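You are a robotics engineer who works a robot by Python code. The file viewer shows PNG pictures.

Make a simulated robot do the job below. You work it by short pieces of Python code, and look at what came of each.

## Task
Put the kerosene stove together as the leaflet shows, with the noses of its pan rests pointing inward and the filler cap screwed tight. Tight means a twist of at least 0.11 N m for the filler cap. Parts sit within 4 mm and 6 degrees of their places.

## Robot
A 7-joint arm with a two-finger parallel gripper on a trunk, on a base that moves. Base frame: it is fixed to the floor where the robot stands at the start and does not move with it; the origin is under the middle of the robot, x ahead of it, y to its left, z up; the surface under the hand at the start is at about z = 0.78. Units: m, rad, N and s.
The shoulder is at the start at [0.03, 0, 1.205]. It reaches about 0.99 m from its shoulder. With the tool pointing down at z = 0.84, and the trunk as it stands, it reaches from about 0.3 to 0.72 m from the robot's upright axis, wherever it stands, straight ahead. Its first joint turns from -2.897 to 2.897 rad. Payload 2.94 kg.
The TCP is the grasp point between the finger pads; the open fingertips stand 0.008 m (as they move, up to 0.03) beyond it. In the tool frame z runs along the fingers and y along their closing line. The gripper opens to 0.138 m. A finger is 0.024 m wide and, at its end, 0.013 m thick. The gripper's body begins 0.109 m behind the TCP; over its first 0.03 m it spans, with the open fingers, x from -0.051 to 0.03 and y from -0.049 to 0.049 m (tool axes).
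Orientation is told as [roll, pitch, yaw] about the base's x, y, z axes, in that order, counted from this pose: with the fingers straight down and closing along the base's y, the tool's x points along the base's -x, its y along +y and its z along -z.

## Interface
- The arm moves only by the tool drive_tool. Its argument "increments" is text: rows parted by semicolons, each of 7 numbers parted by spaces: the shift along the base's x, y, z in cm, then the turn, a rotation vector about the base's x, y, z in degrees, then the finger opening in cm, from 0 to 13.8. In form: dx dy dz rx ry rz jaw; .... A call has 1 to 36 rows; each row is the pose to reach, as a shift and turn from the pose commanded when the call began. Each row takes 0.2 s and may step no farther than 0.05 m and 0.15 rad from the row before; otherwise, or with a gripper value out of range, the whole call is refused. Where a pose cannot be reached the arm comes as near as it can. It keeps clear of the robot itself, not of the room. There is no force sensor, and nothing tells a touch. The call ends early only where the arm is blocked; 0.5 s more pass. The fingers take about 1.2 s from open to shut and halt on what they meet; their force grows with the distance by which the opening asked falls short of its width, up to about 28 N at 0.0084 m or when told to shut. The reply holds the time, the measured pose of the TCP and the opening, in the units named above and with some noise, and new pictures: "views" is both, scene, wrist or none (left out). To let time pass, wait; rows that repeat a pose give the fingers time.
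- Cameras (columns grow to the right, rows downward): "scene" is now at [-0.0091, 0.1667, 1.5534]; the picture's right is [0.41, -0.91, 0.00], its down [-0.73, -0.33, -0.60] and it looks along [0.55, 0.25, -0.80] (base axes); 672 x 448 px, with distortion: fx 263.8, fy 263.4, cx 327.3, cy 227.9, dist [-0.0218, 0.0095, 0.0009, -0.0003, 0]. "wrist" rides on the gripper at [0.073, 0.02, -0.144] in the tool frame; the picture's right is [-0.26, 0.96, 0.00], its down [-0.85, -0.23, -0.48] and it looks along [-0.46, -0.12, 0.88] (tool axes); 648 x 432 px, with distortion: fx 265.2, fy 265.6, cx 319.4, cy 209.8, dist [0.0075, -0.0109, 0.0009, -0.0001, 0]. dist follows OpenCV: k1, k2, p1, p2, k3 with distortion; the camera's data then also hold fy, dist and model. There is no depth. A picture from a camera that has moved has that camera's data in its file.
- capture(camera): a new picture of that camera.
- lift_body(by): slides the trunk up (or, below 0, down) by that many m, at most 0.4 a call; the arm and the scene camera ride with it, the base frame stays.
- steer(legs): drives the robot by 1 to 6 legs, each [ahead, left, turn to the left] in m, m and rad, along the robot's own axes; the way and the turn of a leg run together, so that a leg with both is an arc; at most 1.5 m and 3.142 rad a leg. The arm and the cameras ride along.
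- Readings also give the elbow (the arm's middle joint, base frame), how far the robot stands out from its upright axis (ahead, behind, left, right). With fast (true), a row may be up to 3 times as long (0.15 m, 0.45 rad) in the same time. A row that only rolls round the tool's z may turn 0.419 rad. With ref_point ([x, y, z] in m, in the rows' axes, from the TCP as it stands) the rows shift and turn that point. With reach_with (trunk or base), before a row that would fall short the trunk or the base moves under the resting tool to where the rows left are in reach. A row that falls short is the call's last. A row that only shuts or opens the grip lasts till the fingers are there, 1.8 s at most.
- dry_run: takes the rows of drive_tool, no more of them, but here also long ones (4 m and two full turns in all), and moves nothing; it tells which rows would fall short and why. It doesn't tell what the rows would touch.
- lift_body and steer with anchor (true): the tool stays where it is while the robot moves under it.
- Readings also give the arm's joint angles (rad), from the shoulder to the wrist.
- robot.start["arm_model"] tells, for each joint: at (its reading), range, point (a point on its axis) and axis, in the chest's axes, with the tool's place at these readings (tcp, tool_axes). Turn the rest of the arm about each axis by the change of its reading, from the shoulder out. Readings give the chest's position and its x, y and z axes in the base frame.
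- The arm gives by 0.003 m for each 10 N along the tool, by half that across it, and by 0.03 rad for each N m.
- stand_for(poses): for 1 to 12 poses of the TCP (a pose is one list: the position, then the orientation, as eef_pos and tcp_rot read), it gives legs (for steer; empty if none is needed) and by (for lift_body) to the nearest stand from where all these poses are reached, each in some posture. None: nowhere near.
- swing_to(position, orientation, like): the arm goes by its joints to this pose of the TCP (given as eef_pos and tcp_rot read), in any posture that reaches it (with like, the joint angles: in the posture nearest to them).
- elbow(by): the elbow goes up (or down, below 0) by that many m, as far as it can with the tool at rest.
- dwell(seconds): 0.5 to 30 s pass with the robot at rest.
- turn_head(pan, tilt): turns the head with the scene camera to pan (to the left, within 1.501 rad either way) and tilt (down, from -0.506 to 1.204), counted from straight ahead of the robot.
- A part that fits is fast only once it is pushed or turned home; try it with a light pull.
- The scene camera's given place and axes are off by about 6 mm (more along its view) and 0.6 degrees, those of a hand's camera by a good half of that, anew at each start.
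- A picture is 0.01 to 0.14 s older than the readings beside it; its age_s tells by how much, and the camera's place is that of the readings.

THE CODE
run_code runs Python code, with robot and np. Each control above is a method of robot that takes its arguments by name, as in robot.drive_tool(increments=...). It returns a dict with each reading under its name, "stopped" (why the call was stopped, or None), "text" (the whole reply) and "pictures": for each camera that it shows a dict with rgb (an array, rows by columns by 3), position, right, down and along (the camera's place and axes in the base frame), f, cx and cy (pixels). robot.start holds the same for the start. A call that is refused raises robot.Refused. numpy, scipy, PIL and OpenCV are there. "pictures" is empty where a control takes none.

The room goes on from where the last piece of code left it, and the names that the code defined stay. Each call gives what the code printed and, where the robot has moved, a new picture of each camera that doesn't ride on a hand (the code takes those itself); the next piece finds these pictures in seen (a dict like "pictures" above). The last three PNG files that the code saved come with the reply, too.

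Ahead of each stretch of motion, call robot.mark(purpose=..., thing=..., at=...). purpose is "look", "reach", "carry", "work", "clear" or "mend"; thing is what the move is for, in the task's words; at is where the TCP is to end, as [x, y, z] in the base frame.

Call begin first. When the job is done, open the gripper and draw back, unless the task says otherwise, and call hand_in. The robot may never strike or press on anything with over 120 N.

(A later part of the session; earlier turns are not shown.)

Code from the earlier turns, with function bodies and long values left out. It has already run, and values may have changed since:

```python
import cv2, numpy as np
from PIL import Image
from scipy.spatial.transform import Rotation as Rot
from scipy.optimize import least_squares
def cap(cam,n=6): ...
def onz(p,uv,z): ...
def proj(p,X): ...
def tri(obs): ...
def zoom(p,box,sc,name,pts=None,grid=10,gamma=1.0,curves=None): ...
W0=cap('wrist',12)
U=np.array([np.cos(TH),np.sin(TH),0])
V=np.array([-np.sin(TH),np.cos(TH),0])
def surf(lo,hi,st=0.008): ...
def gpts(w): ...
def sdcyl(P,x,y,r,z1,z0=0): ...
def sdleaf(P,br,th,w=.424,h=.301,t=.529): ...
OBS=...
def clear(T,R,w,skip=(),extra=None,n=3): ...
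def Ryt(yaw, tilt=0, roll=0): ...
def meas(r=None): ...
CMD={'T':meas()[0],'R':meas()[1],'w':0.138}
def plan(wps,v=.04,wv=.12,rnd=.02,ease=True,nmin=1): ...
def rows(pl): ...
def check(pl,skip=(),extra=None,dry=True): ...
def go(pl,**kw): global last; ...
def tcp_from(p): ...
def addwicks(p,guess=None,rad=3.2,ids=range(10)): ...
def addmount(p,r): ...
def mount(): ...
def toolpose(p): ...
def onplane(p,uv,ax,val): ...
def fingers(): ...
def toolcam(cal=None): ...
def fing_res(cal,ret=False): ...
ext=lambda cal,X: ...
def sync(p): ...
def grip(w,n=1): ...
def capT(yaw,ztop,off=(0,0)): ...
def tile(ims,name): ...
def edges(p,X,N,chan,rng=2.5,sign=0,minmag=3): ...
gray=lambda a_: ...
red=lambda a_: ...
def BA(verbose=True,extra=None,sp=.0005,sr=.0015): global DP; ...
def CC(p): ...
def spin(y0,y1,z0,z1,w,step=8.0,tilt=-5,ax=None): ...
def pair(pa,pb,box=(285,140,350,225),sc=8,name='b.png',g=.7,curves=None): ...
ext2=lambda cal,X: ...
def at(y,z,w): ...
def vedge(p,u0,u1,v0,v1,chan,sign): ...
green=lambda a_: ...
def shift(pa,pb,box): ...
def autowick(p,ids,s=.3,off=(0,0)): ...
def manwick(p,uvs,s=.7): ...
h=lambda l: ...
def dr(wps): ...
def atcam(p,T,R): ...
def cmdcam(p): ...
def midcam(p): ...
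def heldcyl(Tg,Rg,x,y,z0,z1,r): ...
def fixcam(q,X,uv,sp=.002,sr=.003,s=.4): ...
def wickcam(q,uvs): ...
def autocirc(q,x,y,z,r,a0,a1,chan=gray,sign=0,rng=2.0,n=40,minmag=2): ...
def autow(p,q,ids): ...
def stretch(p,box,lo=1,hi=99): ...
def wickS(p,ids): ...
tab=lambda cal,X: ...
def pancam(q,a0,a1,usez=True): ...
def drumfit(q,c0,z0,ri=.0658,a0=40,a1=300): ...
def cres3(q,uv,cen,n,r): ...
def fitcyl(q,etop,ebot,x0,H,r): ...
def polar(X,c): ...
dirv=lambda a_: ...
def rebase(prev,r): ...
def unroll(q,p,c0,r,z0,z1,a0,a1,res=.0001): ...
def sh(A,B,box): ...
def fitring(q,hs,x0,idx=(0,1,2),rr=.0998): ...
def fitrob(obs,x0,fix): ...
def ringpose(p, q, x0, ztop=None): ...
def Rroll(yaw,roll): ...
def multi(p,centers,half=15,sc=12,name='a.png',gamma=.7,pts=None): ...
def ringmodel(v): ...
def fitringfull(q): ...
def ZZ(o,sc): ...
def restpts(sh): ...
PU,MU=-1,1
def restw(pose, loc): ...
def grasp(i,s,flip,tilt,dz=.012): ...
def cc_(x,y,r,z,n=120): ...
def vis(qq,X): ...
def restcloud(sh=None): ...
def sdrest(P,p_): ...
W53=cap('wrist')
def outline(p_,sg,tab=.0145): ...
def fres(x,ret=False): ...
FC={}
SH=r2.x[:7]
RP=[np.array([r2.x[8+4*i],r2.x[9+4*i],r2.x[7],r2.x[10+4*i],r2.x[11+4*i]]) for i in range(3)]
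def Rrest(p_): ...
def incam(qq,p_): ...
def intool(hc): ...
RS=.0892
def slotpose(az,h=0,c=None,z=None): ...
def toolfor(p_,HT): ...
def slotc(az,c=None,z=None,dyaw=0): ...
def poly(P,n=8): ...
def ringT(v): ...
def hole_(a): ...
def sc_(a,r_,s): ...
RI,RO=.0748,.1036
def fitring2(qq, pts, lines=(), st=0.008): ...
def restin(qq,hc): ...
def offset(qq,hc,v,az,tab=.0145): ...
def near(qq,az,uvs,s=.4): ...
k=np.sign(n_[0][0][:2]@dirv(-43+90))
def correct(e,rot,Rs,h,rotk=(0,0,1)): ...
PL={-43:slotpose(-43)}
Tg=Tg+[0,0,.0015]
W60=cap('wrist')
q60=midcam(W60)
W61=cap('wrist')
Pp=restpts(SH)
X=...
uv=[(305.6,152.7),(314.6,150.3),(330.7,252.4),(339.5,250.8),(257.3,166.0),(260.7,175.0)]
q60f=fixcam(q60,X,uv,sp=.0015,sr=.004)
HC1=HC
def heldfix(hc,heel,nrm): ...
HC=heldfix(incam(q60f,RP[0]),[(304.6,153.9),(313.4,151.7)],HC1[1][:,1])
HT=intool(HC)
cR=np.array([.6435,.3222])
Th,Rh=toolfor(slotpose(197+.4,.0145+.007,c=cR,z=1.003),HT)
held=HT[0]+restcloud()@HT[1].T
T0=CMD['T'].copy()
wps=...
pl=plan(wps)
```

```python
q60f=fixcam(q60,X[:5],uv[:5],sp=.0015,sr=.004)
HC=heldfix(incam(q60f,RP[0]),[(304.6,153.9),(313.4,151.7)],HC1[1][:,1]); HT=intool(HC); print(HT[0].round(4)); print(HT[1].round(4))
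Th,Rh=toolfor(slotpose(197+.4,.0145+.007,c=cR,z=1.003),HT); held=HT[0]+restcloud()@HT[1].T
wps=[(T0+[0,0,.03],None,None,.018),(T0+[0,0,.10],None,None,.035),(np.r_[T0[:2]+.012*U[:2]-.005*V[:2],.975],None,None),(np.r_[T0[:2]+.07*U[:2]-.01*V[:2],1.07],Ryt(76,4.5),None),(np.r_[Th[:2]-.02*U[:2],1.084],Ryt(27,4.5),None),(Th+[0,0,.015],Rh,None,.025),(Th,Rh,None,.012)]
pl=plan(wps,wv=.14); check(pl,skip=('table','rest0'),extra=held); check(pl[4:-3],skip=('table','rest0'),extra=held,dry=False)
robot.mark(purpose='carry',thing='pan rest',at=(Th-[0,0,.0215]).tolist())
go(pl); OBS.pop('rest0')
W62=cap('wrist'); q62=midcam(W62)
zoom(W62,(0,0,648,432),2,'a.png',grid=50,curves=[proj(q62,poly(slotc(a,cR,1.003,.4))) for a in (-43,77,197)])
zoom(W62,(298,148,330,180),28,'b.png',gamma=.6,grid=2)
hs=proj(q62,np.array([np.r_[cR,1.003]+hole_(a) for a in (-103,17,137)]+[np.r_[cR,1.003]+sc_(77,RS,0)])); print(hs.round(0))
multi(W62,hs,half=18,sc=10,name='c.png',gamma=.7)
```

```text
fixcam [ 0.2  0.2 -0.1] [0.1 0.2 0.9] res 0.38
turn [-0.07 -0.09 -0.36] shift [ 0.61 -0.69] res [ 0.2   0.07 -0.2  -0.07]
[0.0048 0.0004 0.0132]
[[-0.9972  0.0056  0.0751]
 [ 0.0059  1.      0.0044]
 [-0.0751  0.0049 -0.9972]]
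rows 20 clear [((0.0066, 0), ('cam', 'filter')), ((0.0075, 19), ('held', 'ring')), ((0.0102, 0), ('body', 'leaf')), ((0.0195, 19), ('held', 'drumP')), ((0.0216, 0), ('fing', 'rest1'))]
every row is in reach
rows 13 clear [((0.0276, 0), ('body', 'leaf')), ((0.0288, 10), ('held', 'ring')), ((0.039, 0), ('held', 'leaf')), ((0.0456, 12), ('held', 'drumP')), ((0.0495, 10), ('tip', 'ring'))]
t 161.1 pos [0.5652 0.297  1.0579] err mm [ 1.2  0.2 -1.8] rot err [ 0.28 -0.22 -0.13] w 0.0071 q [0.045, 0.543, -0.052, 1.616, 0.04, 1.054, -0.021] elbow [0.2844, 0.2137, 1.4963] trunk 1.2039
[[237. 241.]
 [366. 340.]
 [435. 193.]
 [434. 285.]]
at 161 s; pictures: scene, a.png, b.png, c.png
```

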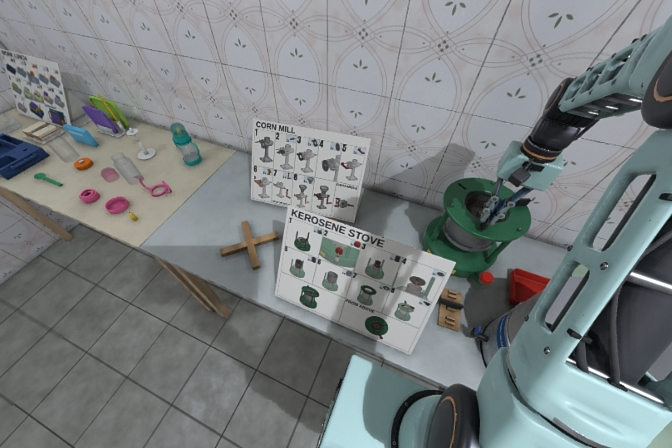

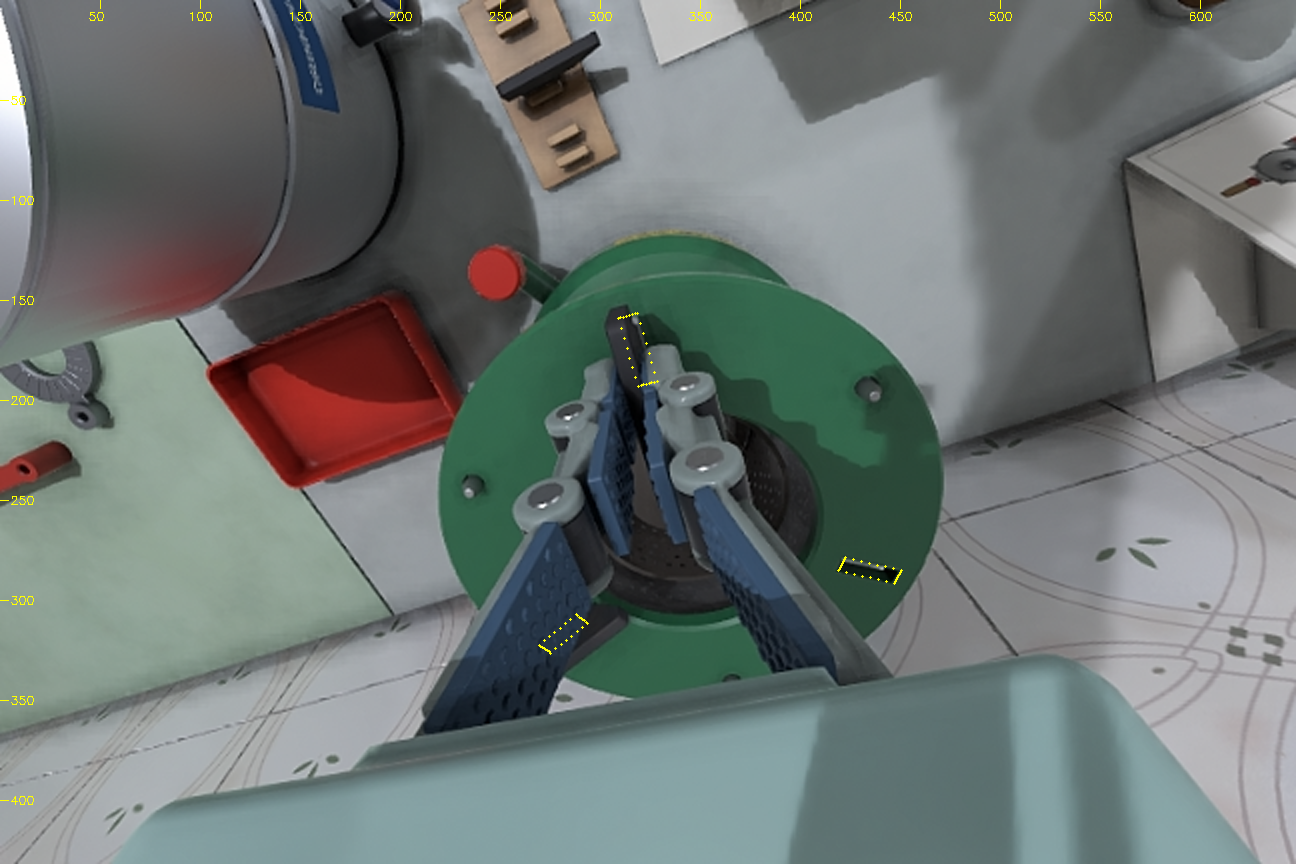

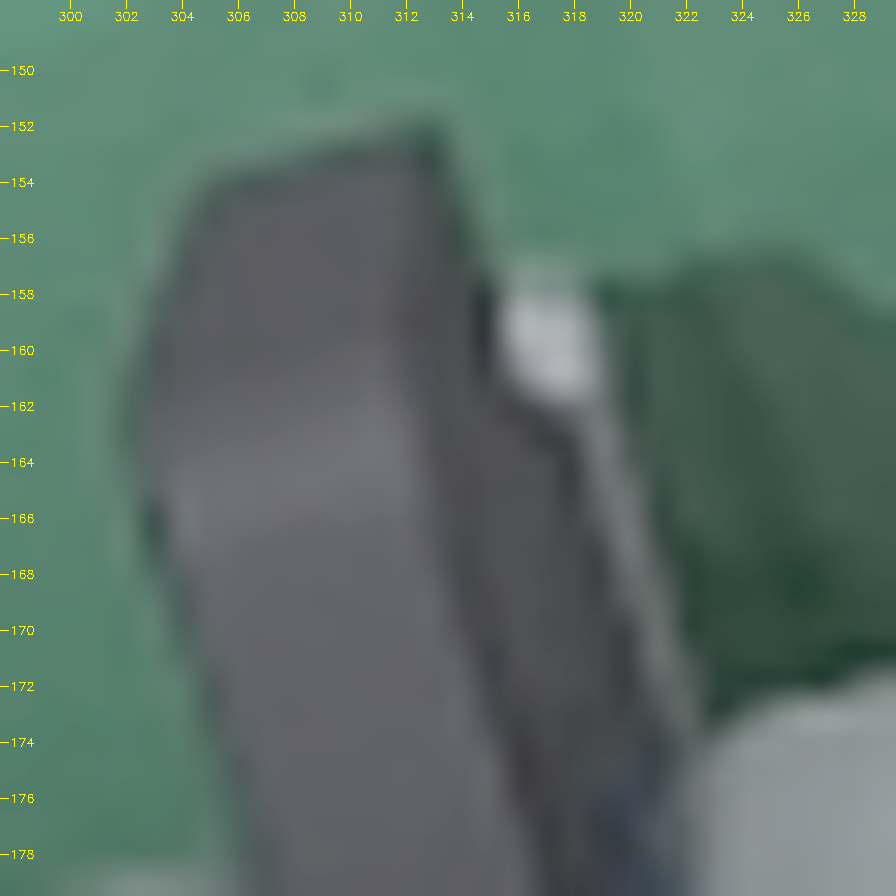

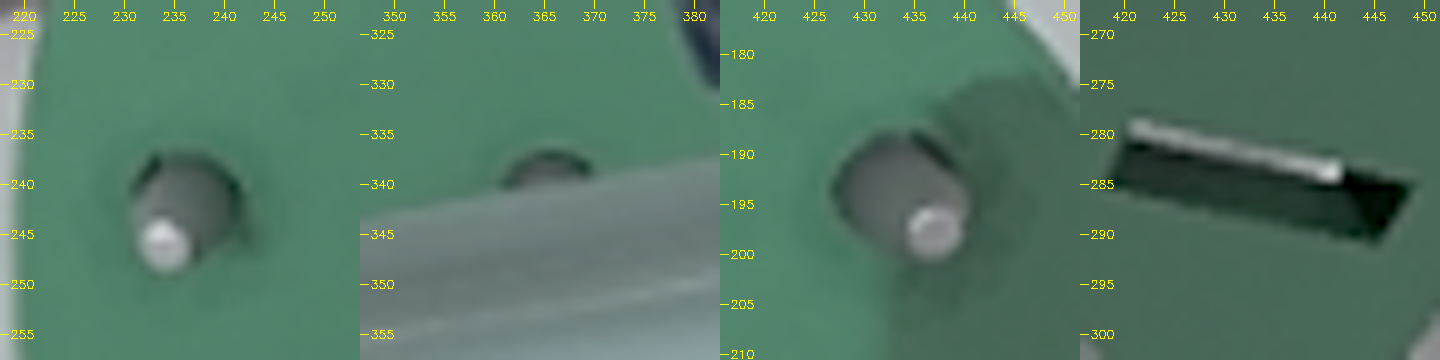

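```python
pts=[(hole_(-103),(236.1,242.0),.4),(hole_(17),(365.4,340.1),.6),(hole_(137),(433.2,193.6),.4)]+near(q62,77,[(420.4,278.4),(418.0,285.2),(449.3,284.7),(445.5,291.4)])
va=fitring2(q62,pts); offset(q62,HC,va,197)
v62=fitring2(q62,pts+[(sc_(197,RO,k),(318.4,156.6),.4)],[(sc_(197,RI,k),sc_(197,RO,k),(319.7,162),.3),(sc_(197,RI,k),sc_(197,RO,k),(322.4,172),.3)]); e,rot,Rs=offset(q62,HC,v62,197)
```

```text
ring [ 0.6443  0.3216  1.0026 -0.0018  0.0023  0.0065] res [ 0.1  0.   0.3 -0.4 -0.2 -0.7  1.5  0.9 -0.8 -0.  -0.6  0.6 -0.2 -0.4]
tab bottom in slot frame (in, left, up) mm [-0.11  0.53  6.24] rot [ 0.19 -0.37 -0.04]
ring [ 6.4420e-01  3.2170e-01  1.0026e+00 -5.2000e-03 -2.0000e-04  3.8000e-03] res [ 0.3 -0.4  0.1 -0.1  0.4 -0.8  1.6  0.8 -0.7 -0.1 -0.8  0.6 -0.3 -0.4
 -0.5  0.5  0.1 -0.2]
tab bottom in slot frame (in, left, up) mm [-0.04  0.11  6.3 ] rot [ 0.42 -0.28  0.11]
at 161 s; pictures: none, as the robot has not moved
```

```python
z0=meas()[0][2]; Ts=CMD['T'].copy()
T1,R1=correct(e,rot,Rs,-.0055,rotk=(0,0,0)); print((T1-Ts)*1000)
r=go([(Ts+(T1-Ts)*f,R1,0.0) for f in (.45,.8,1)])
sank=z0-meas()[0][2]; print('sank',sank,r['chest axes'][2])
W63=cap('wrist'); q63=midcam(W63)
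if sank>Ts[2]-T1[2]-.0018:
    T2=T1+[0,0,-.0095]; r=go([(T1+[0,0,-.006],R1,0.0),(T2,R1,0.0)]); print('sank',z0-meas()[0][2],r['chest axes'][2])
W64=cap('wrist'); q64=midcam(W64)
pair(W63,W64,box=(295,143,335,183),sc=16,name='b.png',g=.55)
hs=proj(q64,np.array([np.r_[cR,1.003]+hole_(a) for a in (-103,137)]+[np.r_[cR,1.003]+sc_(77,RS,0)])); print(hs.round(0))
multi(W64,hs,half=20,sc=10,name='c.png',gamma=.7)
```

```text
[  0.06883355  -0.15390652 -11.80106946]
t 162.2 pos [0.5649 0.297  1.0471] err mm [ 0.8  0.4 -0.8] rot err [ 0.26 -0.17  0.04] w 0.0071 q [0.047, 0.562, -0.051, 1.621, 0.04, 1.03, -0.024] elbow [0.2905, 0.2142, 1.4936] trunk 1.2039
sank 0.010800000000000143 [-0.0001, 0.0, 1.0]
t 162.7 pos [0.5652 0.2954 1.0389] err mm [ 1.1 -1.2  0.5] rot err [ 0.26 -0.17  0.04] w 0.0069 q [0.049, 0.571, -0.051, 1.632, 0.042, 1.011, -0.024] elbow [0.2929, 0.216, 1.4906] trunk 1.2039
sank 0.019000000000000128 [-0.0001, 0.0, 1.0]
[[230. 253.]
 [446. 202.]
 [443. 300.]]
at 163 s; pictures: scene, b.png, c.png
```

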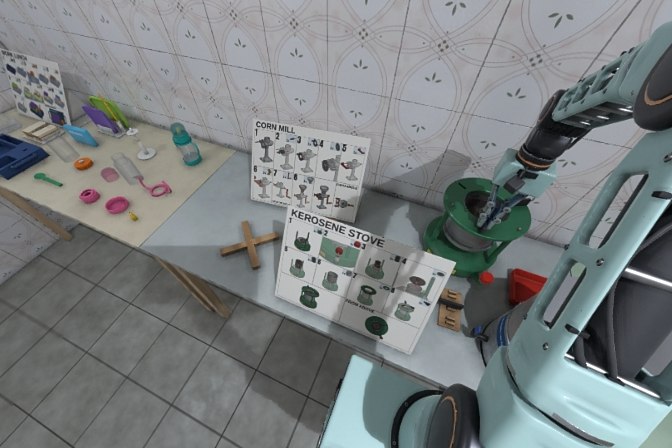

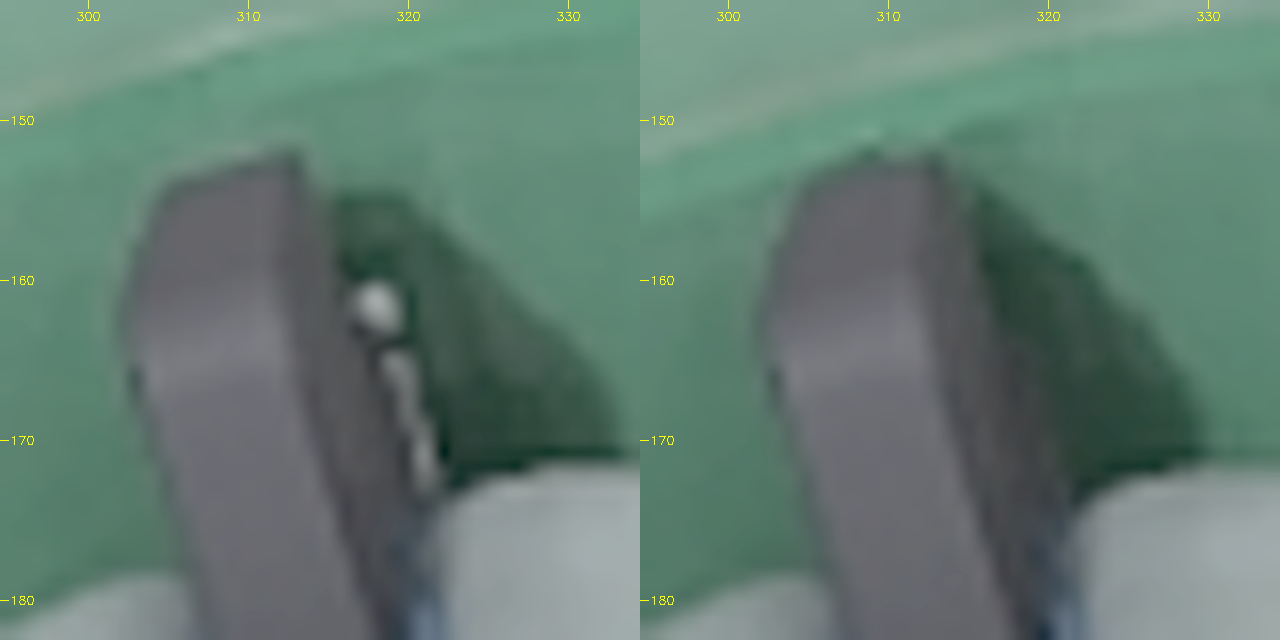

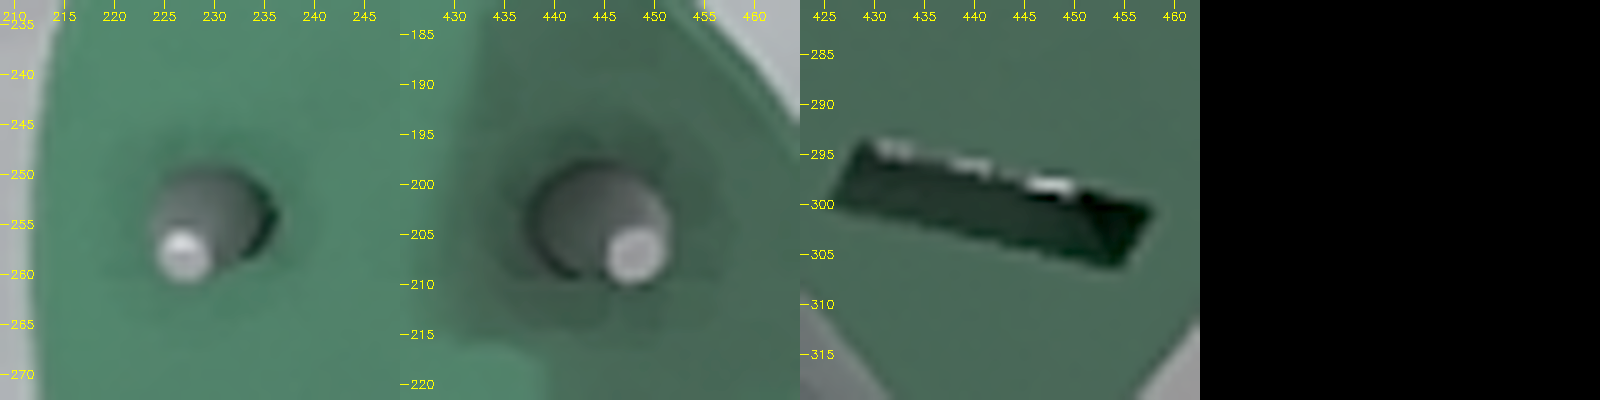

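```python
pts=[(hole_(-103),(230.2,254.5),.4),(hole_(137),(444.0,203.7),.4)]+near(q64,77,[(428.5,293.3),(425.5,300.2),(458.2,299.9),(454.6,306.7)])
v64=fitring2(q64,pts,st=.004); e,rot,Rs=offset(q64,HC,v64,197)
if e[2]<-.0122:
    robot.mark(purpose='clear',thing='pan rest',at=(CMD['T']+[0,0,.035]).tolist())
    go([(CMD['T']+[0,0,.002],CMD['R'],0.024)])
W65=cap('wrist'); q65=midcam(W65)
PL[197]=slotpose(197,c=cR); OBS['pr197']=lambda P:sdrest(P,PL[197])
zoom(W65,(200,120,480,360),4,'a.png',gamma=.7,grid=20)
for s in (-.008,-.005,0,.005):
    for tilt in (0,3,5):
        T,R=grasp(1,s,1,tilt); print(s,tilt,min(clear(T+np.array([0,0,dz]),R,.024,skip=('table','rest1'),n=1)[0] for dz in np.arange(0,.2,.02)))
```

```text
ring [ 0.6453  0.3221  1.0015 -0.0031  0.0023  0.0026] res [ 0.4 -0.3 -0.6 -0.4  0.6  0.6 -1.1  0.1  0.9  0.4 -0.1 -0.3]
tab bottom in slot frame (in, left, up) mm [ -1.    -0.27 -12.63] rot [ 0.29 -0.37  0.23]
t 163.5 pos [0.5654 0.296  1.0392] err mm [ 1.3 -0.6 -1.2] rot err [ 0.26 -0.17  0.04] w 0.0241 q [0.047, 0.569, -0.051, 1.63, 0.042, 1.014, -0.024] elbow [0.2929, 0.216, 1.4906] trunk 1.2039
-0.008 0 (0.0209, 'cam', 'leaf')
-0.008 3 (0.0188, 'body', 'filter')
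-0.008 5 (0.0122, 'body', 'filter')
-0.005 0 (0.0201, 'cam', 'leaf')
-0.005 3 (0.0218, 'body', 'filter')
-0.005 5 (0.0152, 'body', 'filter')
0 0 (0.0188, 'cam', 'leaf')
0 3 (0.0213, 'cam', 'leaf')
0 5 (0.0201, 'body', 'filter')
0.005 0 (0.0176, 'cam', 'leaf')
0.005 3 (0.0199, 'cam', 'leaf')
0.005 5 (0.0215, 'cam', 'leaf')
at 164 s; pictures: scene, a.png
```

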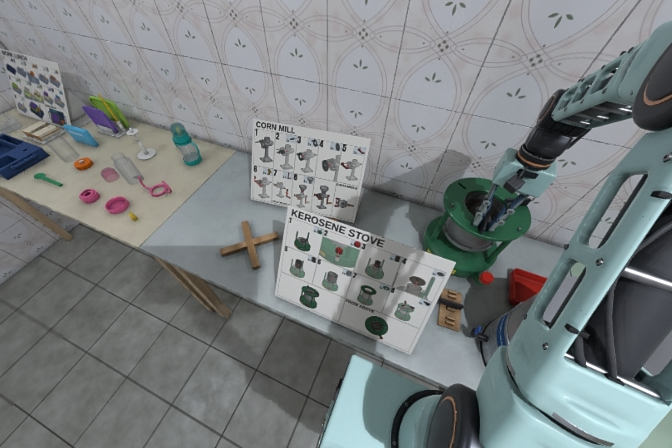

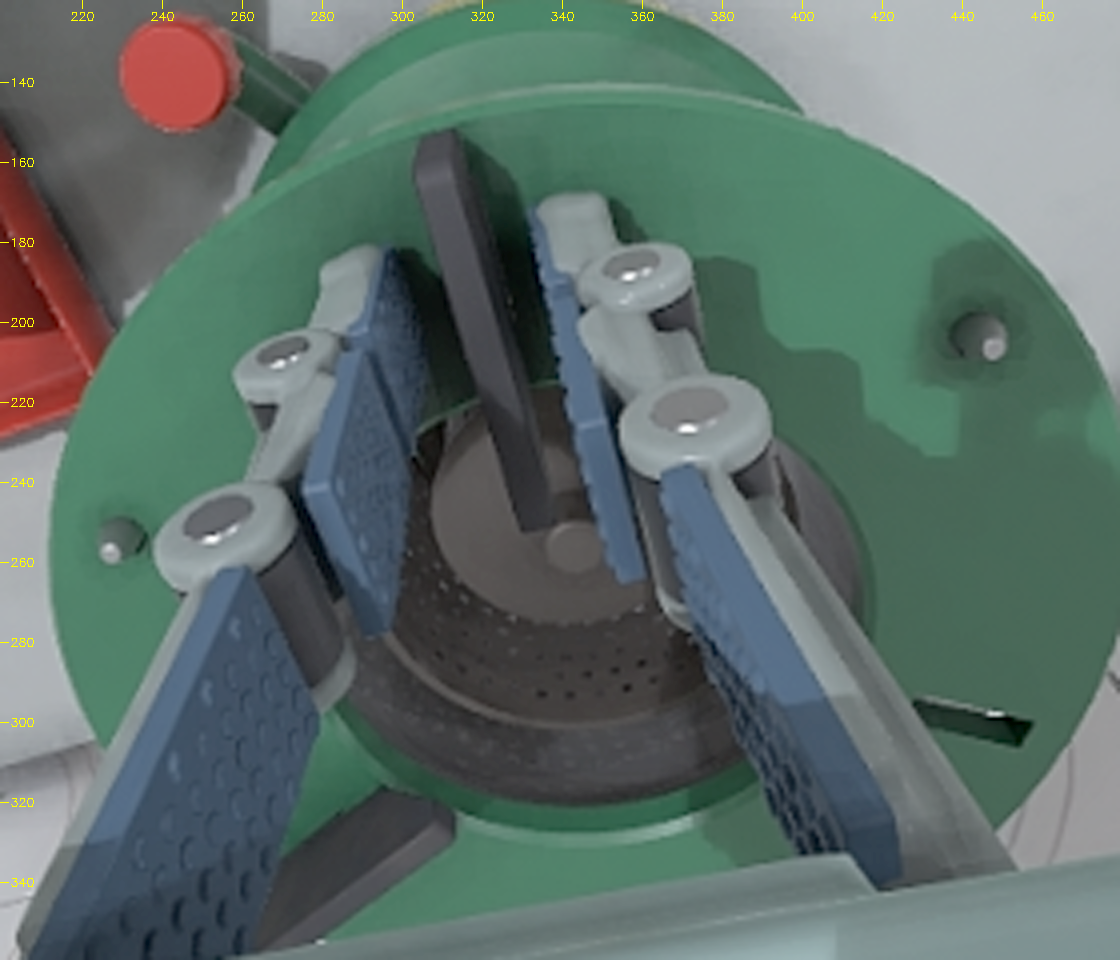

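```python
Tg,Rg=grasp(1,-.004,1,1.0); Tg=Tg+[0,0,.0015]; print(Tg)
T0=CMD['T'].copy()
wps=[(T0+[0,0,.034],None,None,.02),(T0+np.r_[-.03*U[:2],.042],Ryt(3,4),None),(np.r_[Tg[:2]+.035*U[:2],1.04],Ryt(-35,2),None),(np.r_[Tg[:2]+.008*U[:2],.955],Rg,None),(Tg+[0,0,.03],Rg,None,.035),(Tg,Rg,None,.018)]
pl=plan(wps,wv=.14); check(pl,skip=('table',))
for T,R,w in pl: print(T.round(3),clear(T,R,w,skip=('table',),n=2))
```

```text
[0.43978682 0.21972612 0.83701281]
rows 18 clear [((0.0079, 0), ('tip', 'pr197')), ((0.009, 16), ('tip', 'rest1')), ((0.0117, 17), ('fing', 'rest1')), ((0.0158, 0), ('tip', 'ring')), ((0.0198, 0), ('fing', 'pr197'))]
every row is in reach
[0.564 0.297 1.048] [(0.0079, 'tip', 'pr197'), (0.0158, 'tip', 'ring')]
[0.563 0.296 1.065] [(0.0131, 'tip', 'pr197'), (0.0319, 'tip', 'ring')]
[0.555 0.293 1.076] [(0.023, 'tip', 'pr197'), (0.0436, 'tip', 'ring')]
[0.54  0.286 1.08 ] [(0.0258, 'tip', 'pr197'), (0.0472, 'tip', 'ring')]
[0.527 0.277 1.076] [(0.0217, 'tip', 'pr197'), (0.0432, 'tip', 'ring')]
[0.514 0.267 1.068] [(0.0154, 'tip', 'pr197'), (0.0354, 'tip', 'ring')]
[0.5   0.256 1.059] [(0.0221, 'tip', 'pr197'), (0.031, 'fing', 'pr197')]
[0.487 0.245 1.05 ] [(0.0329, 'fing', 'pr197'), (0.0372, 'tip', 'pr197')]
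[0.475 0.236 1.039] [(0.0423, 'fing', 'pr197'), (0.0474, 'tip', 'ring')]
[0.467 0.231 1.021] [(0.0471, 'fing', 'ring'), (0.0519, 'fing', 'pr197')]
[0.46  0.228 1.   ] [(0.0526, 'fing', 'ring'), (0.0601, 'fing', 'pr197')]
[0.454 0.225 0.976] [(0.0489, 'body', 'filter'), (0.061, 'fing', 'ring')]
[0.448 0.223 0.952] [(0.0341, 'body', 'filter'), (0.0481, 'cam', 'leaf')]
[0.444 0.222 0.921] [(0.0254, 'cam', 'leaf'), (0.0309, 'body', 'filter')]
[0.442 0.22  0.888] [(0.0227, 'cam', 'leaf'), (0.03, 'body', 'filter')]
[0.44  0.22  0.861] [(0.0115, 'tip', 'rest1'), (0.021, 'cam', 'leaf')]
[0.44  0.22  0.844] [(0.009, 'tip', 'rest1'), (0.0173, 'fing', 'rest1')]
[0.44  0.22  0.837] [(0.009, 'tip', 'rest1'), (0.0117, 'fing', 'rest1')]
at 164 s; pictures: scene
```

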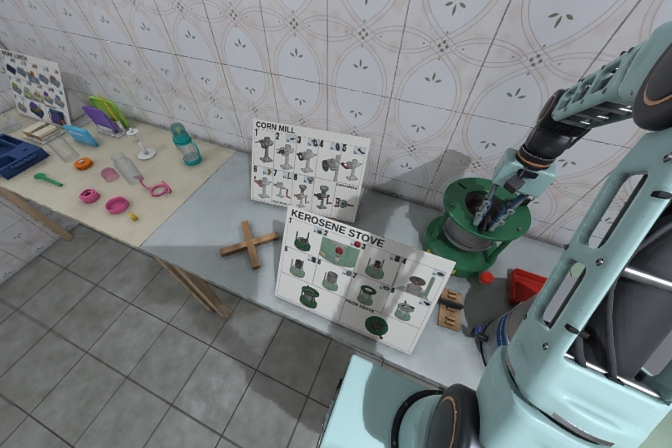

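```python
robot.mark(purpose='reach',thing='pan rest',at=Tg.tolist())
go(pl)
W66=cap('wrist'); q66=midcam(W66)
zoom(W66,(0,0,648,432),2,'a.png',grid=50)
zoom(W66,(270,100,370,240),8,'b.png',gamma=.6,curves=[proj(q66,outline(RP[1],sg)) for sg in (1,-1)])
zoom(W66,(270,100,370,240),8,'c.png',gamma=.6)
```

```text
t 167.5 pos [0.4413 0.2196 0.8362] err mm [ 1.5 -0.1 -0.8] rot err [-0.1   0.14 -0.26] w 0.0241 q [0.091, 0.749, -0.108, 2.208, 0.442, 0.213, 0.915] elbow [0.3377, 0.2183, 1.4428] trunk 1.2039
at 168 s; pictures: scene, a.png, b.png, c.png
```

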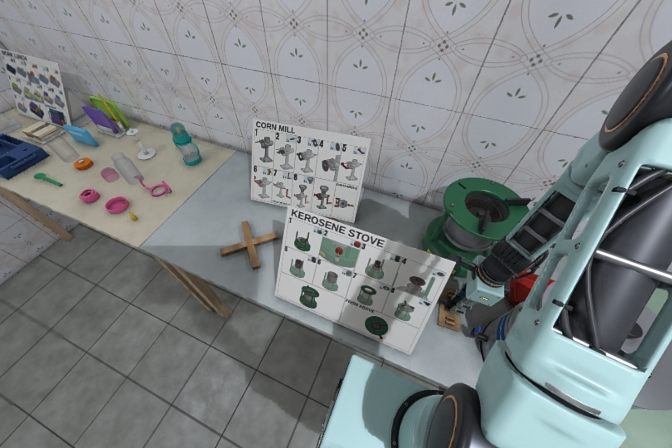

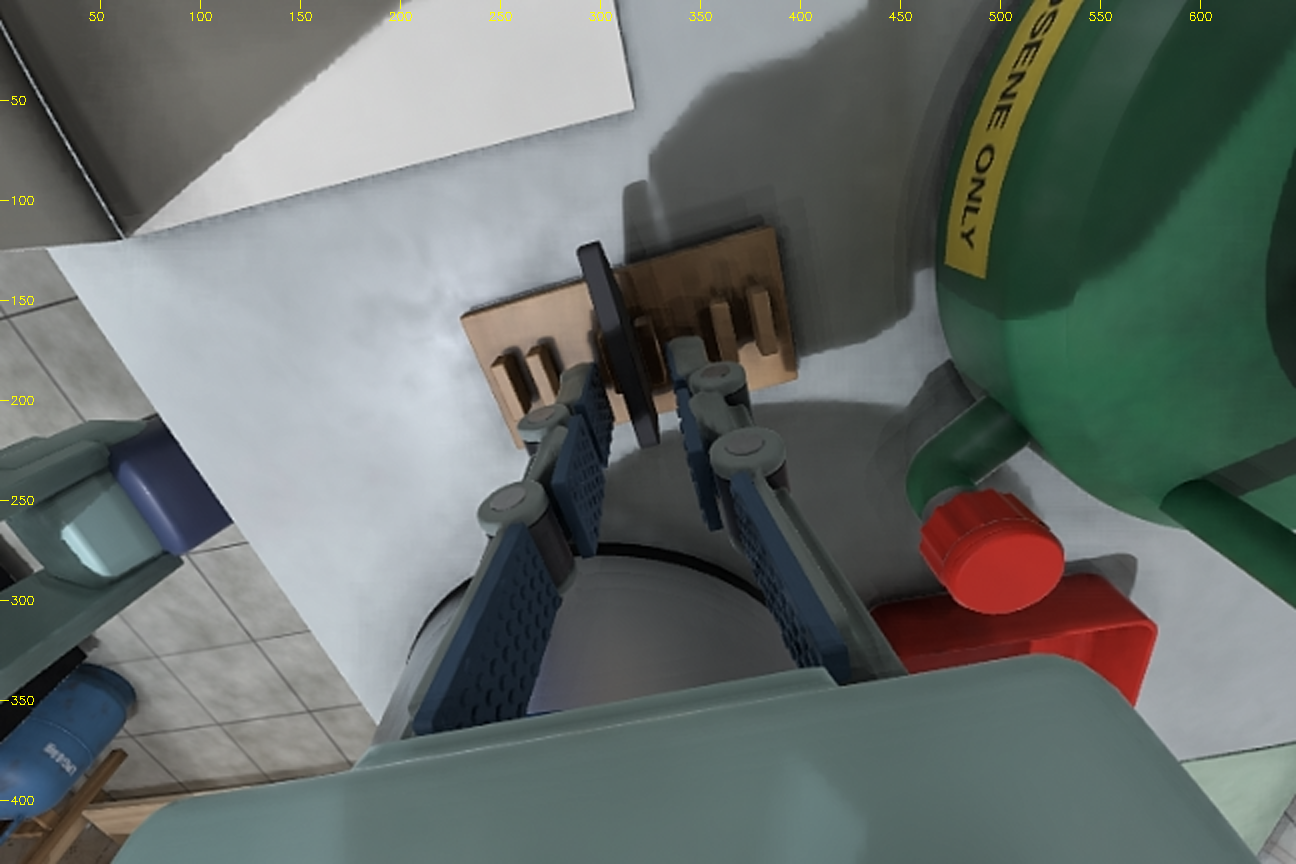

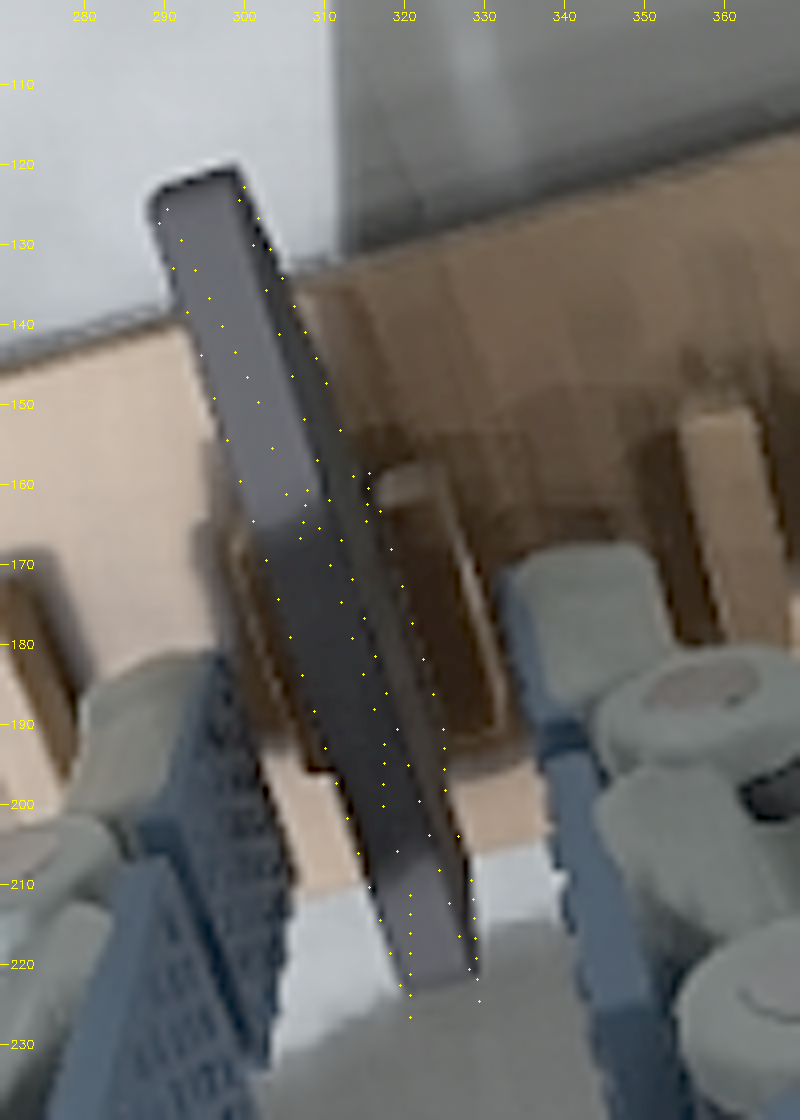

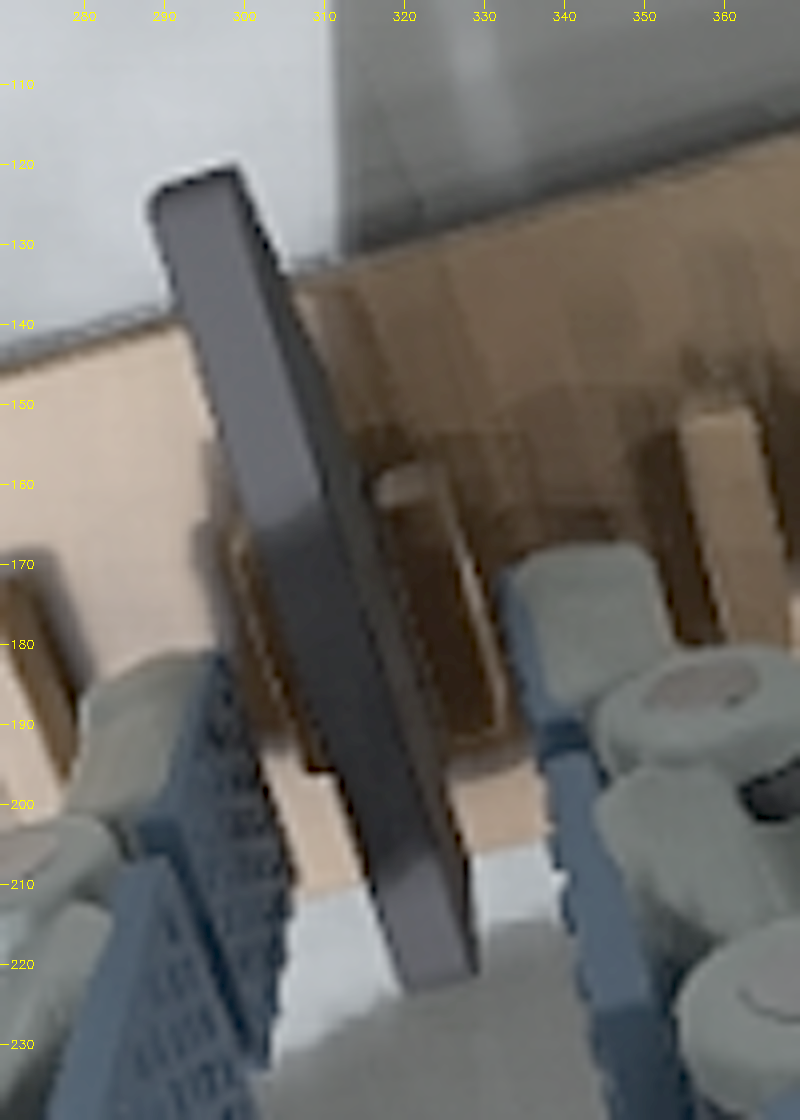

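```python
go([(CMD['T'],CMD['R'],0.0)])
W67=cap('wrist'); q67=midcam(W67)
print(shift(W66,W67,(360,105,405,190)),shift(W66,W67,(225,150,280,200)))
pair(W66,W67,box=(282,112,322,152),sc=16,name='b.png',g=.55)
multi(W66,[(230,158),(387,113),(398,189),(324,220)],half=12,sc=15,name='a.png',gamma=.6)
ims=[]
for p_,c_ in ((W60,(185,174)),(W60,(332,133)),(W60,(216,238)),(W53,(285,145)),(W53,(451,98))):
    zoom(p_,(c_[0]-10,c_[1]-10,c_[0]+10,c_[1]+10),15,'/tmp/t.bmp',grid=5,gamma=.6); ims.append(np.array(Image.open('/tmp/t.bmp')))
Image.fromarray(np.concatenate(ims,1)).save('c.png')
```

```text
t 168.3 pos [0.4408 0.2191 0.836 ] err mm [ 1.  -0.6 -1. ] rot err [-0.1   0.14 -0.26] w 0.0072 q [0.093, 0.749, -0.108, 2.21, 0.442, 0.211, 0.913] elbow [0.3377, 0.2183, 1.4428] trunk 1.2039
(array([ 0.79, -0.53]), 0.914) (array([ 0.69, -0.45]), 0.996)
at 168 s; pictures: scene, b.png, a.png, c.png
```

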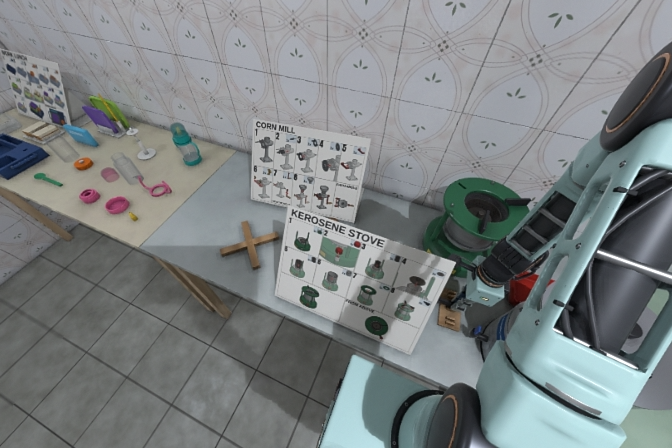

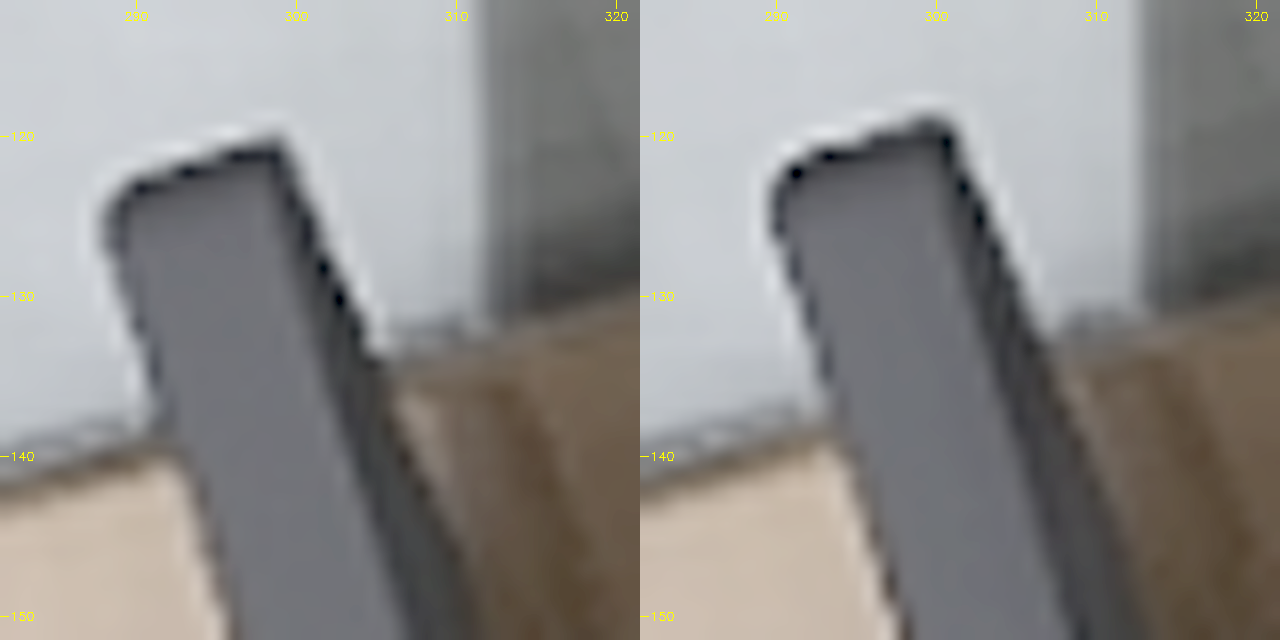

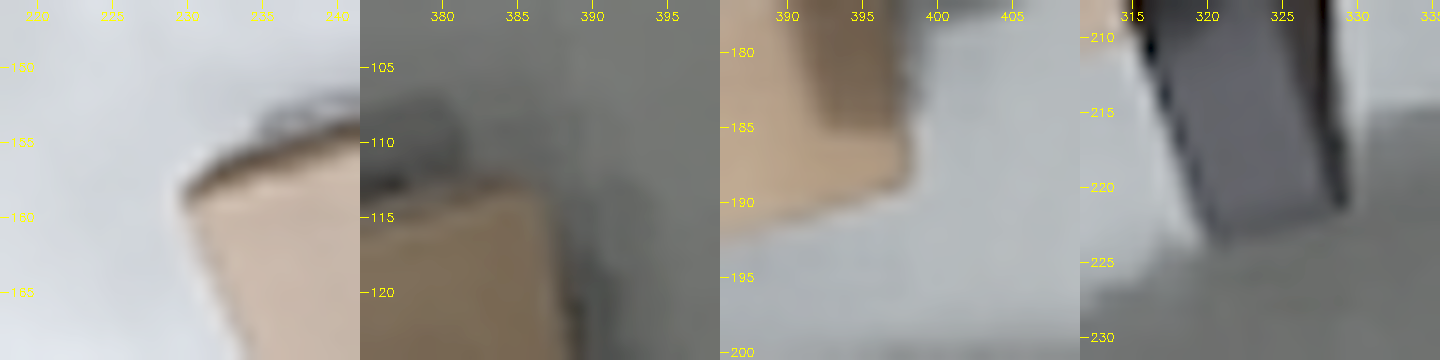

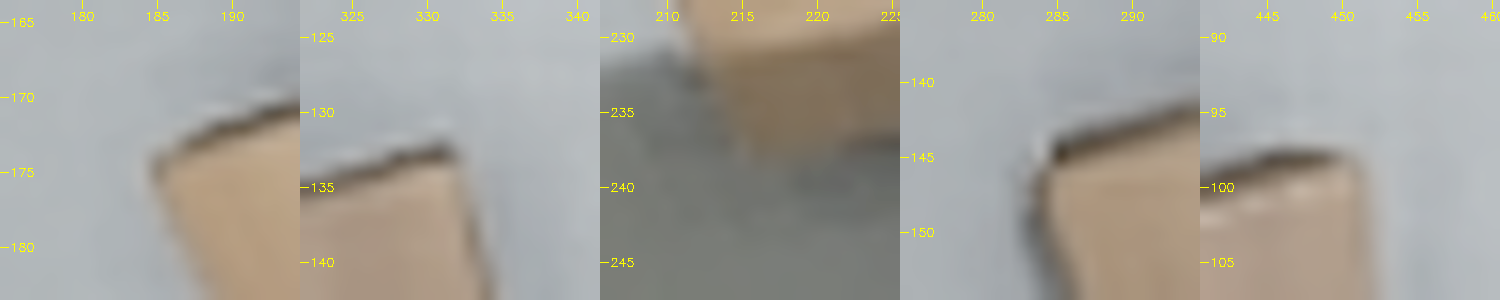

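```python
K1,er=tri([(q60f,(184.6,174.8)),(FC['W53'],(284.3,145.6)),(FC['W9'],(260.6,126.0)),(FC['W13'],(257.8,156.2))]); print(K1,er)
K2=(onz(q60f,(331.9,133.2),K1[2])+onz(FC['W53'],(451.5,98.2),K1[2]))/2; K3=(onz(q60f,(215.7,238.8),K1[2])+onz(FC['W9'],(225.3,53.1),K1[2]))/2; K4=K2+K3-K1; print(K2,K3,K4)
X=[restw(RP[1],Pp[k_]+np.array(o_))[0] for k_,o_ in ((('nb',MU),(0,0,0)),(('nb',PU),(0,0,0)),(('ht',MU),(.0006,0,-.0005)),(('ht',PU),(.0006,0,-.0005)))]+[K1,K3,K4]
uv=[(289.3,122.5),(299.3,119.7),(320.3,224.2),(329.7,221.8),(398.6,188.8),(386.9,113.4),(229.7,159.3)]
print((proj(q66,np.array(X))-uv).round(1))
q66f=fixcam(q66,X,uv,sp=.0015,sr=.004); print((proj(q66f,np.array(X))-uv).round(1))
def heldfix2(hc,Lh,obs,nrm):
    t,R=hc; a=np.cross(R[:,1],nrm*np.sign(R[:,1]@nrm)); R=Rot.from_rotvec(a).as_matrix()@R
    cam=dict(W0); cam['position']=np.zeros(3); cam['right'],cam['down'],cam['along']=np.eye(3)
    def f(d):
        pr=proj(cam,t+R@[d[0],d[1],0]+Lh@R.T); pr=pr[np.argsort(pr[:,0])]; return (pr-np.array(obs)).ravel()
    r_=least_squares(f,[0,0],x_scale=1e-3); print('turn',np.degrees(a).round(2),'shift',(r_.x*1000).round(2),'res',r_.fun.round(2)); return t+R@[r_.x[0],r_.x[1],0],R
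LN=np.array([Pp[('nb',1)],Pp[('nb',-1)]])
HC=heldfix2(incam(q66f,RP[1]),LN,[(290.9,121.2),(300.9,118.4)],HC1[1][:,1]); HT=intool(HC); print(HT[0].round(4)); print(HT[1].round(4))
cR=np.array([.6440,.3220])
Th,Rh=toolfor(slotpose(77+.2,.0145+.007,c=cR,z=1.003),HT); held=HT[0]+restcloud()@HT[1].T; print(Th,Rot.from_matrix(Rh@Ryt(77,1).T).as_rotvec(degrees=True))
T0=CMD['T'].copy()
wps=[(T0+[0,0,.03],None,None,.018),(T0+np.r_[.004*U[:2],.12],None,None),(np.r_[T0[:2]+.02*U[:2]-.01*V[:2],1.06],Ryt(-42,1),None),(np.r_[T0[:2]+.06*U[:2],1.108],Ryt(-18,1),None),(np.r_[Th[:2]-.05*dirv(42),1.105],Ryt(55,1),None),(Th+[0,0,.018],Rh,None,.025),(Th,Rh,None,.012)]
pl=plan(wps,wv=.14); check(pl,skip=('table','rest1'),extra=held)
for T,R,w in pl: print(T.round(3),clear(T,R,.007,skip=('table','rest1'),extra=held,n=2))
```

```text
[0.50375261 0.22342381 0.78485156] [array([-0.2, -1.1]), array([-0.4,  0.6]), array([-0. , -0.6]), array([-0.3,  0.4])]
[0.39682686 0.17203722 0.78485156] [0.47853392 0.27675977 0.78485156] [0.37160818 0.22537318 0.78485156]
[[ 1.1  3.2]
 [ 0.8  3.2]
 [ 0.3  1.4]
 [-0.6  1.8]
 [-0.5  0.9]
 [ 0.1  0.8]
 [ 0.5 -0.5]]
fixcam [ 0.9 -2.8 -0. ] [-9.4  1.7 -3.2] res 1.45
[[ 0.4  0.9]
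 [ 0.2  0.9]
 [ 0.2  0.2]
 [-0.6  0.5]
 [-0.1 -0.3]
 [-0.1 -1.1]
 [-0.1 -1.5]]
turn [-0.1  -0.36 -0.09] shift [ 0.96 -1.08] res [ 0.09  0.05 -0.09 -0.05]
[0.0067 0.0005 0.0126]
[[ 0.9996 -0.0056  0.0263]
 [-0.0057 -1.      0.0047]
 [ 0.0263 -0.0049 -0.9996]]
[0.66589568 0.41568518 1.05942224] [-0.43510006  0.37865189 -0.12582444]
rows 25 clear [((0.0075, 24), ('held', 'ring')), ((0.0193, 24), ('held', 'drumP')), ((0.0207, 0), ('cam', 'leaf')), ((0.0293, 24), ('tip', 'ring')), ((0.0295, 0), ('body', 'filter'))]
every row is in reach
[0.44  0.22  0.844] [(0.0207, 'cam', 'leaf'), (0.0295, 'body', 'filter')]
[0.44  0.22  0.862] [(0.0209, 'cam', 'leaf'), (0.0295, 'body', 'filter')]
[0.441 0.22  0.892] [(0.0218, 'cam', 'leaf'), (0.0299, 'body', 'filter')]
[0.443 0.221 0.931] [(0.027, 'cam', 'leaf'), (0.0305, 'body', 'filter')]
[0.446 0.221 0.968] [(0.0378, 'held', 'leaf'), (0.0416, 'body', 'filter')]
[0.452 0.22  1.003] [(0.0416, 'held', 'leaf'), (0.0663, 'fing', 'filter')]
[0.459 0.219 1.039] [(0.0466, 'held', 'leaf'), (0.0635, 'fing', 'filter')]
[0.467 0.222 1.065] [(0.0502, 'held', 'leaf'), (0.0668, 'fing', 'filter')]
[0.478 0.23  1.083] [(0.0537, 'held', 'leaf'), (0.0703, 'tip', 'pr197')]
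[0.488 0.238 1.097] [(0.0614, 'held', 'leaf'), (0.0669, 'tip', 'pr197')]
[0.5   0.249 1.106] [(0.0572, 'held', 'pr197'), (0.0634, 'tip', 'pr197')]
[0.515 0.263 1.108] [(0.0427, 'held', 'pr197'), (0.0566, 'tip', 'pr197')]
[0.529 0.278 1.107] [(0.0343, 'held', 'pr197'), (0.055, 'tip', 'pr197')]
[0.543 0.293 1.107] [(0.0335, 'held', 'pr197'), (0.0547, 'tip', 'pr197')]
[0.557 0.308 1.107] [(0.0336, 'held', 'pr197'), (0.0544, 'tip', 'pr197')]
[0.571 0.322 1.106] [(0.0353, 'held', 'pr197'), (0.0542, 'held', 'ring')]
[0.586 0.338 1.106] [(0.0386, 'held', 'pr197'), (0.0538, 'held', 'ring')]
[0.6   0.352 1.106] [(0.0428, 'held', 'pr197'), (0.0535, 'held', 'ring')]
[0.615 0.368 1.105] [(0.0503, 'held', 'pr197'), (0.0531, 'held', 'ring')]
[0.629 0.382 1.103] [(0.0507, 'held', 'ring'), (0.0604, 'held', 'legs')]
[0.642 0.394 1.095] [(0.0431, 'held', 'ring'), (0.0541, 'held', 'drumP')]
[0.655 0.406 1.085] [(0.0331, 'held', 'ring'), (0.0427, 'body', 'wall')]
[0.664 0.414 1.075] [(0.0229, 'held', 'ring'), (0.0323, 'body', 'wall')]
[0.666 0.416 1.064] [(0.0123, 'held', 'ring'), (0.024, 'held', 'drumP')]
[0.666 0.416 1.059] [(0.0075, 'held', 'ring'), (0.0193, 'held', 'drumP')]
at 168 s; pictures: scene
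```

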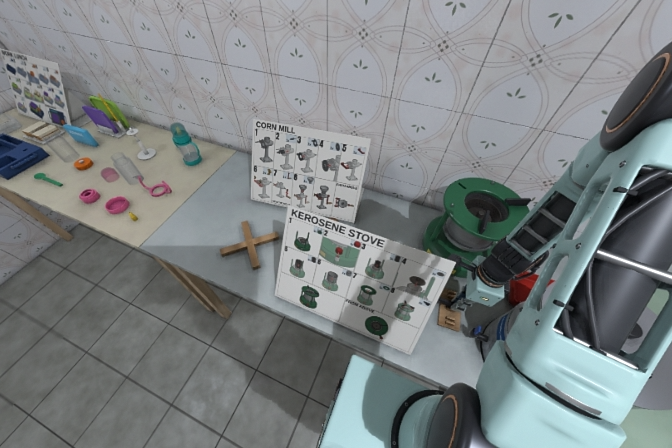

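```python
q66f=fixcam(q66,X[:4],uv[:4],sp=.0015,sr=.003); print((proj(q66f,np.array(X))-uv).round(1))
HC=heldfix2(incam(q66f,RP[1]),LN,[(290.9,121.2),(300.9,118.4)],HC1[1][:,1]); HT=intool(HC); print(HT[0].round(4)); print(HT[1].round(4))
Th,Rh=toolfor(slotpose(77+.2,.0145+.007,c=cR,z=1.003),HT); held=HT[0]+restcloud()@HT[1].T
wps=[(T0+[0,0,.03],None,None,.018),(T0+np.r_[.004*U[:2],.115],None,None),(np.r_[T0[:2]+.02*U[:2]-.01*V[:2],1.05],Ryt(-42,1),None),(np.r_[T0[:2]+.06*U[:2],1.098],Ryt(-18,1),None),(np.r_[Th[:2]-.05*dirv(42),1.096],Ryt(55,1),None),(Th+[0,0,.016],Rh,None,.025),(Th,Rh,None,.012)]
pl=plan(wps,wv=.14); check(pl,skip=('table','rest1'),extra=held); check(pl[4:-3],skip=('table','rest1'),extra=held,dry=False)
robot.mark(purpose='carry',thing='pan rest',at=(Th-[0,0,.0215]).tolist())
go(pl); OBS.pop('rest1')
W68=cap('wrist'); q68=midcam(W68)
zoom(W68,(0,0,648,432),2,'a.png',grid=50,curves=[proj(q68,poly(slotc(a,cR,1.003,.2))) for a in (77,)])
zoom(W68,(284,112,336,184),14,'b.png',gamma=.6,grid=5)
hs=proj(q68,np.array([np.r_[cR,1.003]+hole_(a) for a in (17,137)])); print(hs.round(0))
multi(W68,hs,half=18,sc=10,name='c.png',gamma=.7)
```

```text
fixcam [ 0.6 -1.8 -1.4] [ 0.8  0.6 -2. ] res 0.61
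[[ 0.3  0.1]
 [ 0.1 -0. ]
 [ 0.2 -0.2]
 [-0.6  0.1]
 [ 0.1 -1.1]
 [ 0.5 -2.3]
 [-0.7 -2.5]]
turn [-0.14 -0.43 -0.22] shift [ 0.49 -1.07] res [ 0.05  0.06 -0.05 -0.06]
[0.0068 0.0006 0.0119]
[[ 0.9999 -0.0056  0.0164]
 [-0.0057 -1.      0.0048]
 [ 0.0164 -0.0049 -0.9999]]
rows 25 clear [((0.0075, 24), ('held', 'ring')), ((0.0193, 24), ('held', 'drumP')), ((0.0207, 0), ('cam', 'leaf')), ((0.0245, 13), ('held', 'pr197')), ((0.0288, 24), ('tip', 'ring'))]
every row is in reach
rows 18 clear [((0.0245, 9), ('held', 'pr197')), ((0.0302, 17), ('held', 'ring')), ((0.038, 0), ('held', 'leaf')), ((0.0393, 0), ('body', 'filter')), ((0.0413, 17), ('held', 'drumP'))]
t 173.6 pos [0.6653 0.4154 1.058 ] err mm [-0.7 -0.2 -0.8] rot err [ 0.24  0.19 -0.34] w 0.0072 q [0.003, 0.906, 0.119, 0.969, -0.103, 1.286, -0.848] elbow [0.3627, 0.2591, 1.399] trunk 1.2039
[[193. 153.]
 [424.  84.]]
at 174 s; pictures: scene, a.png, b.png, c.png
```

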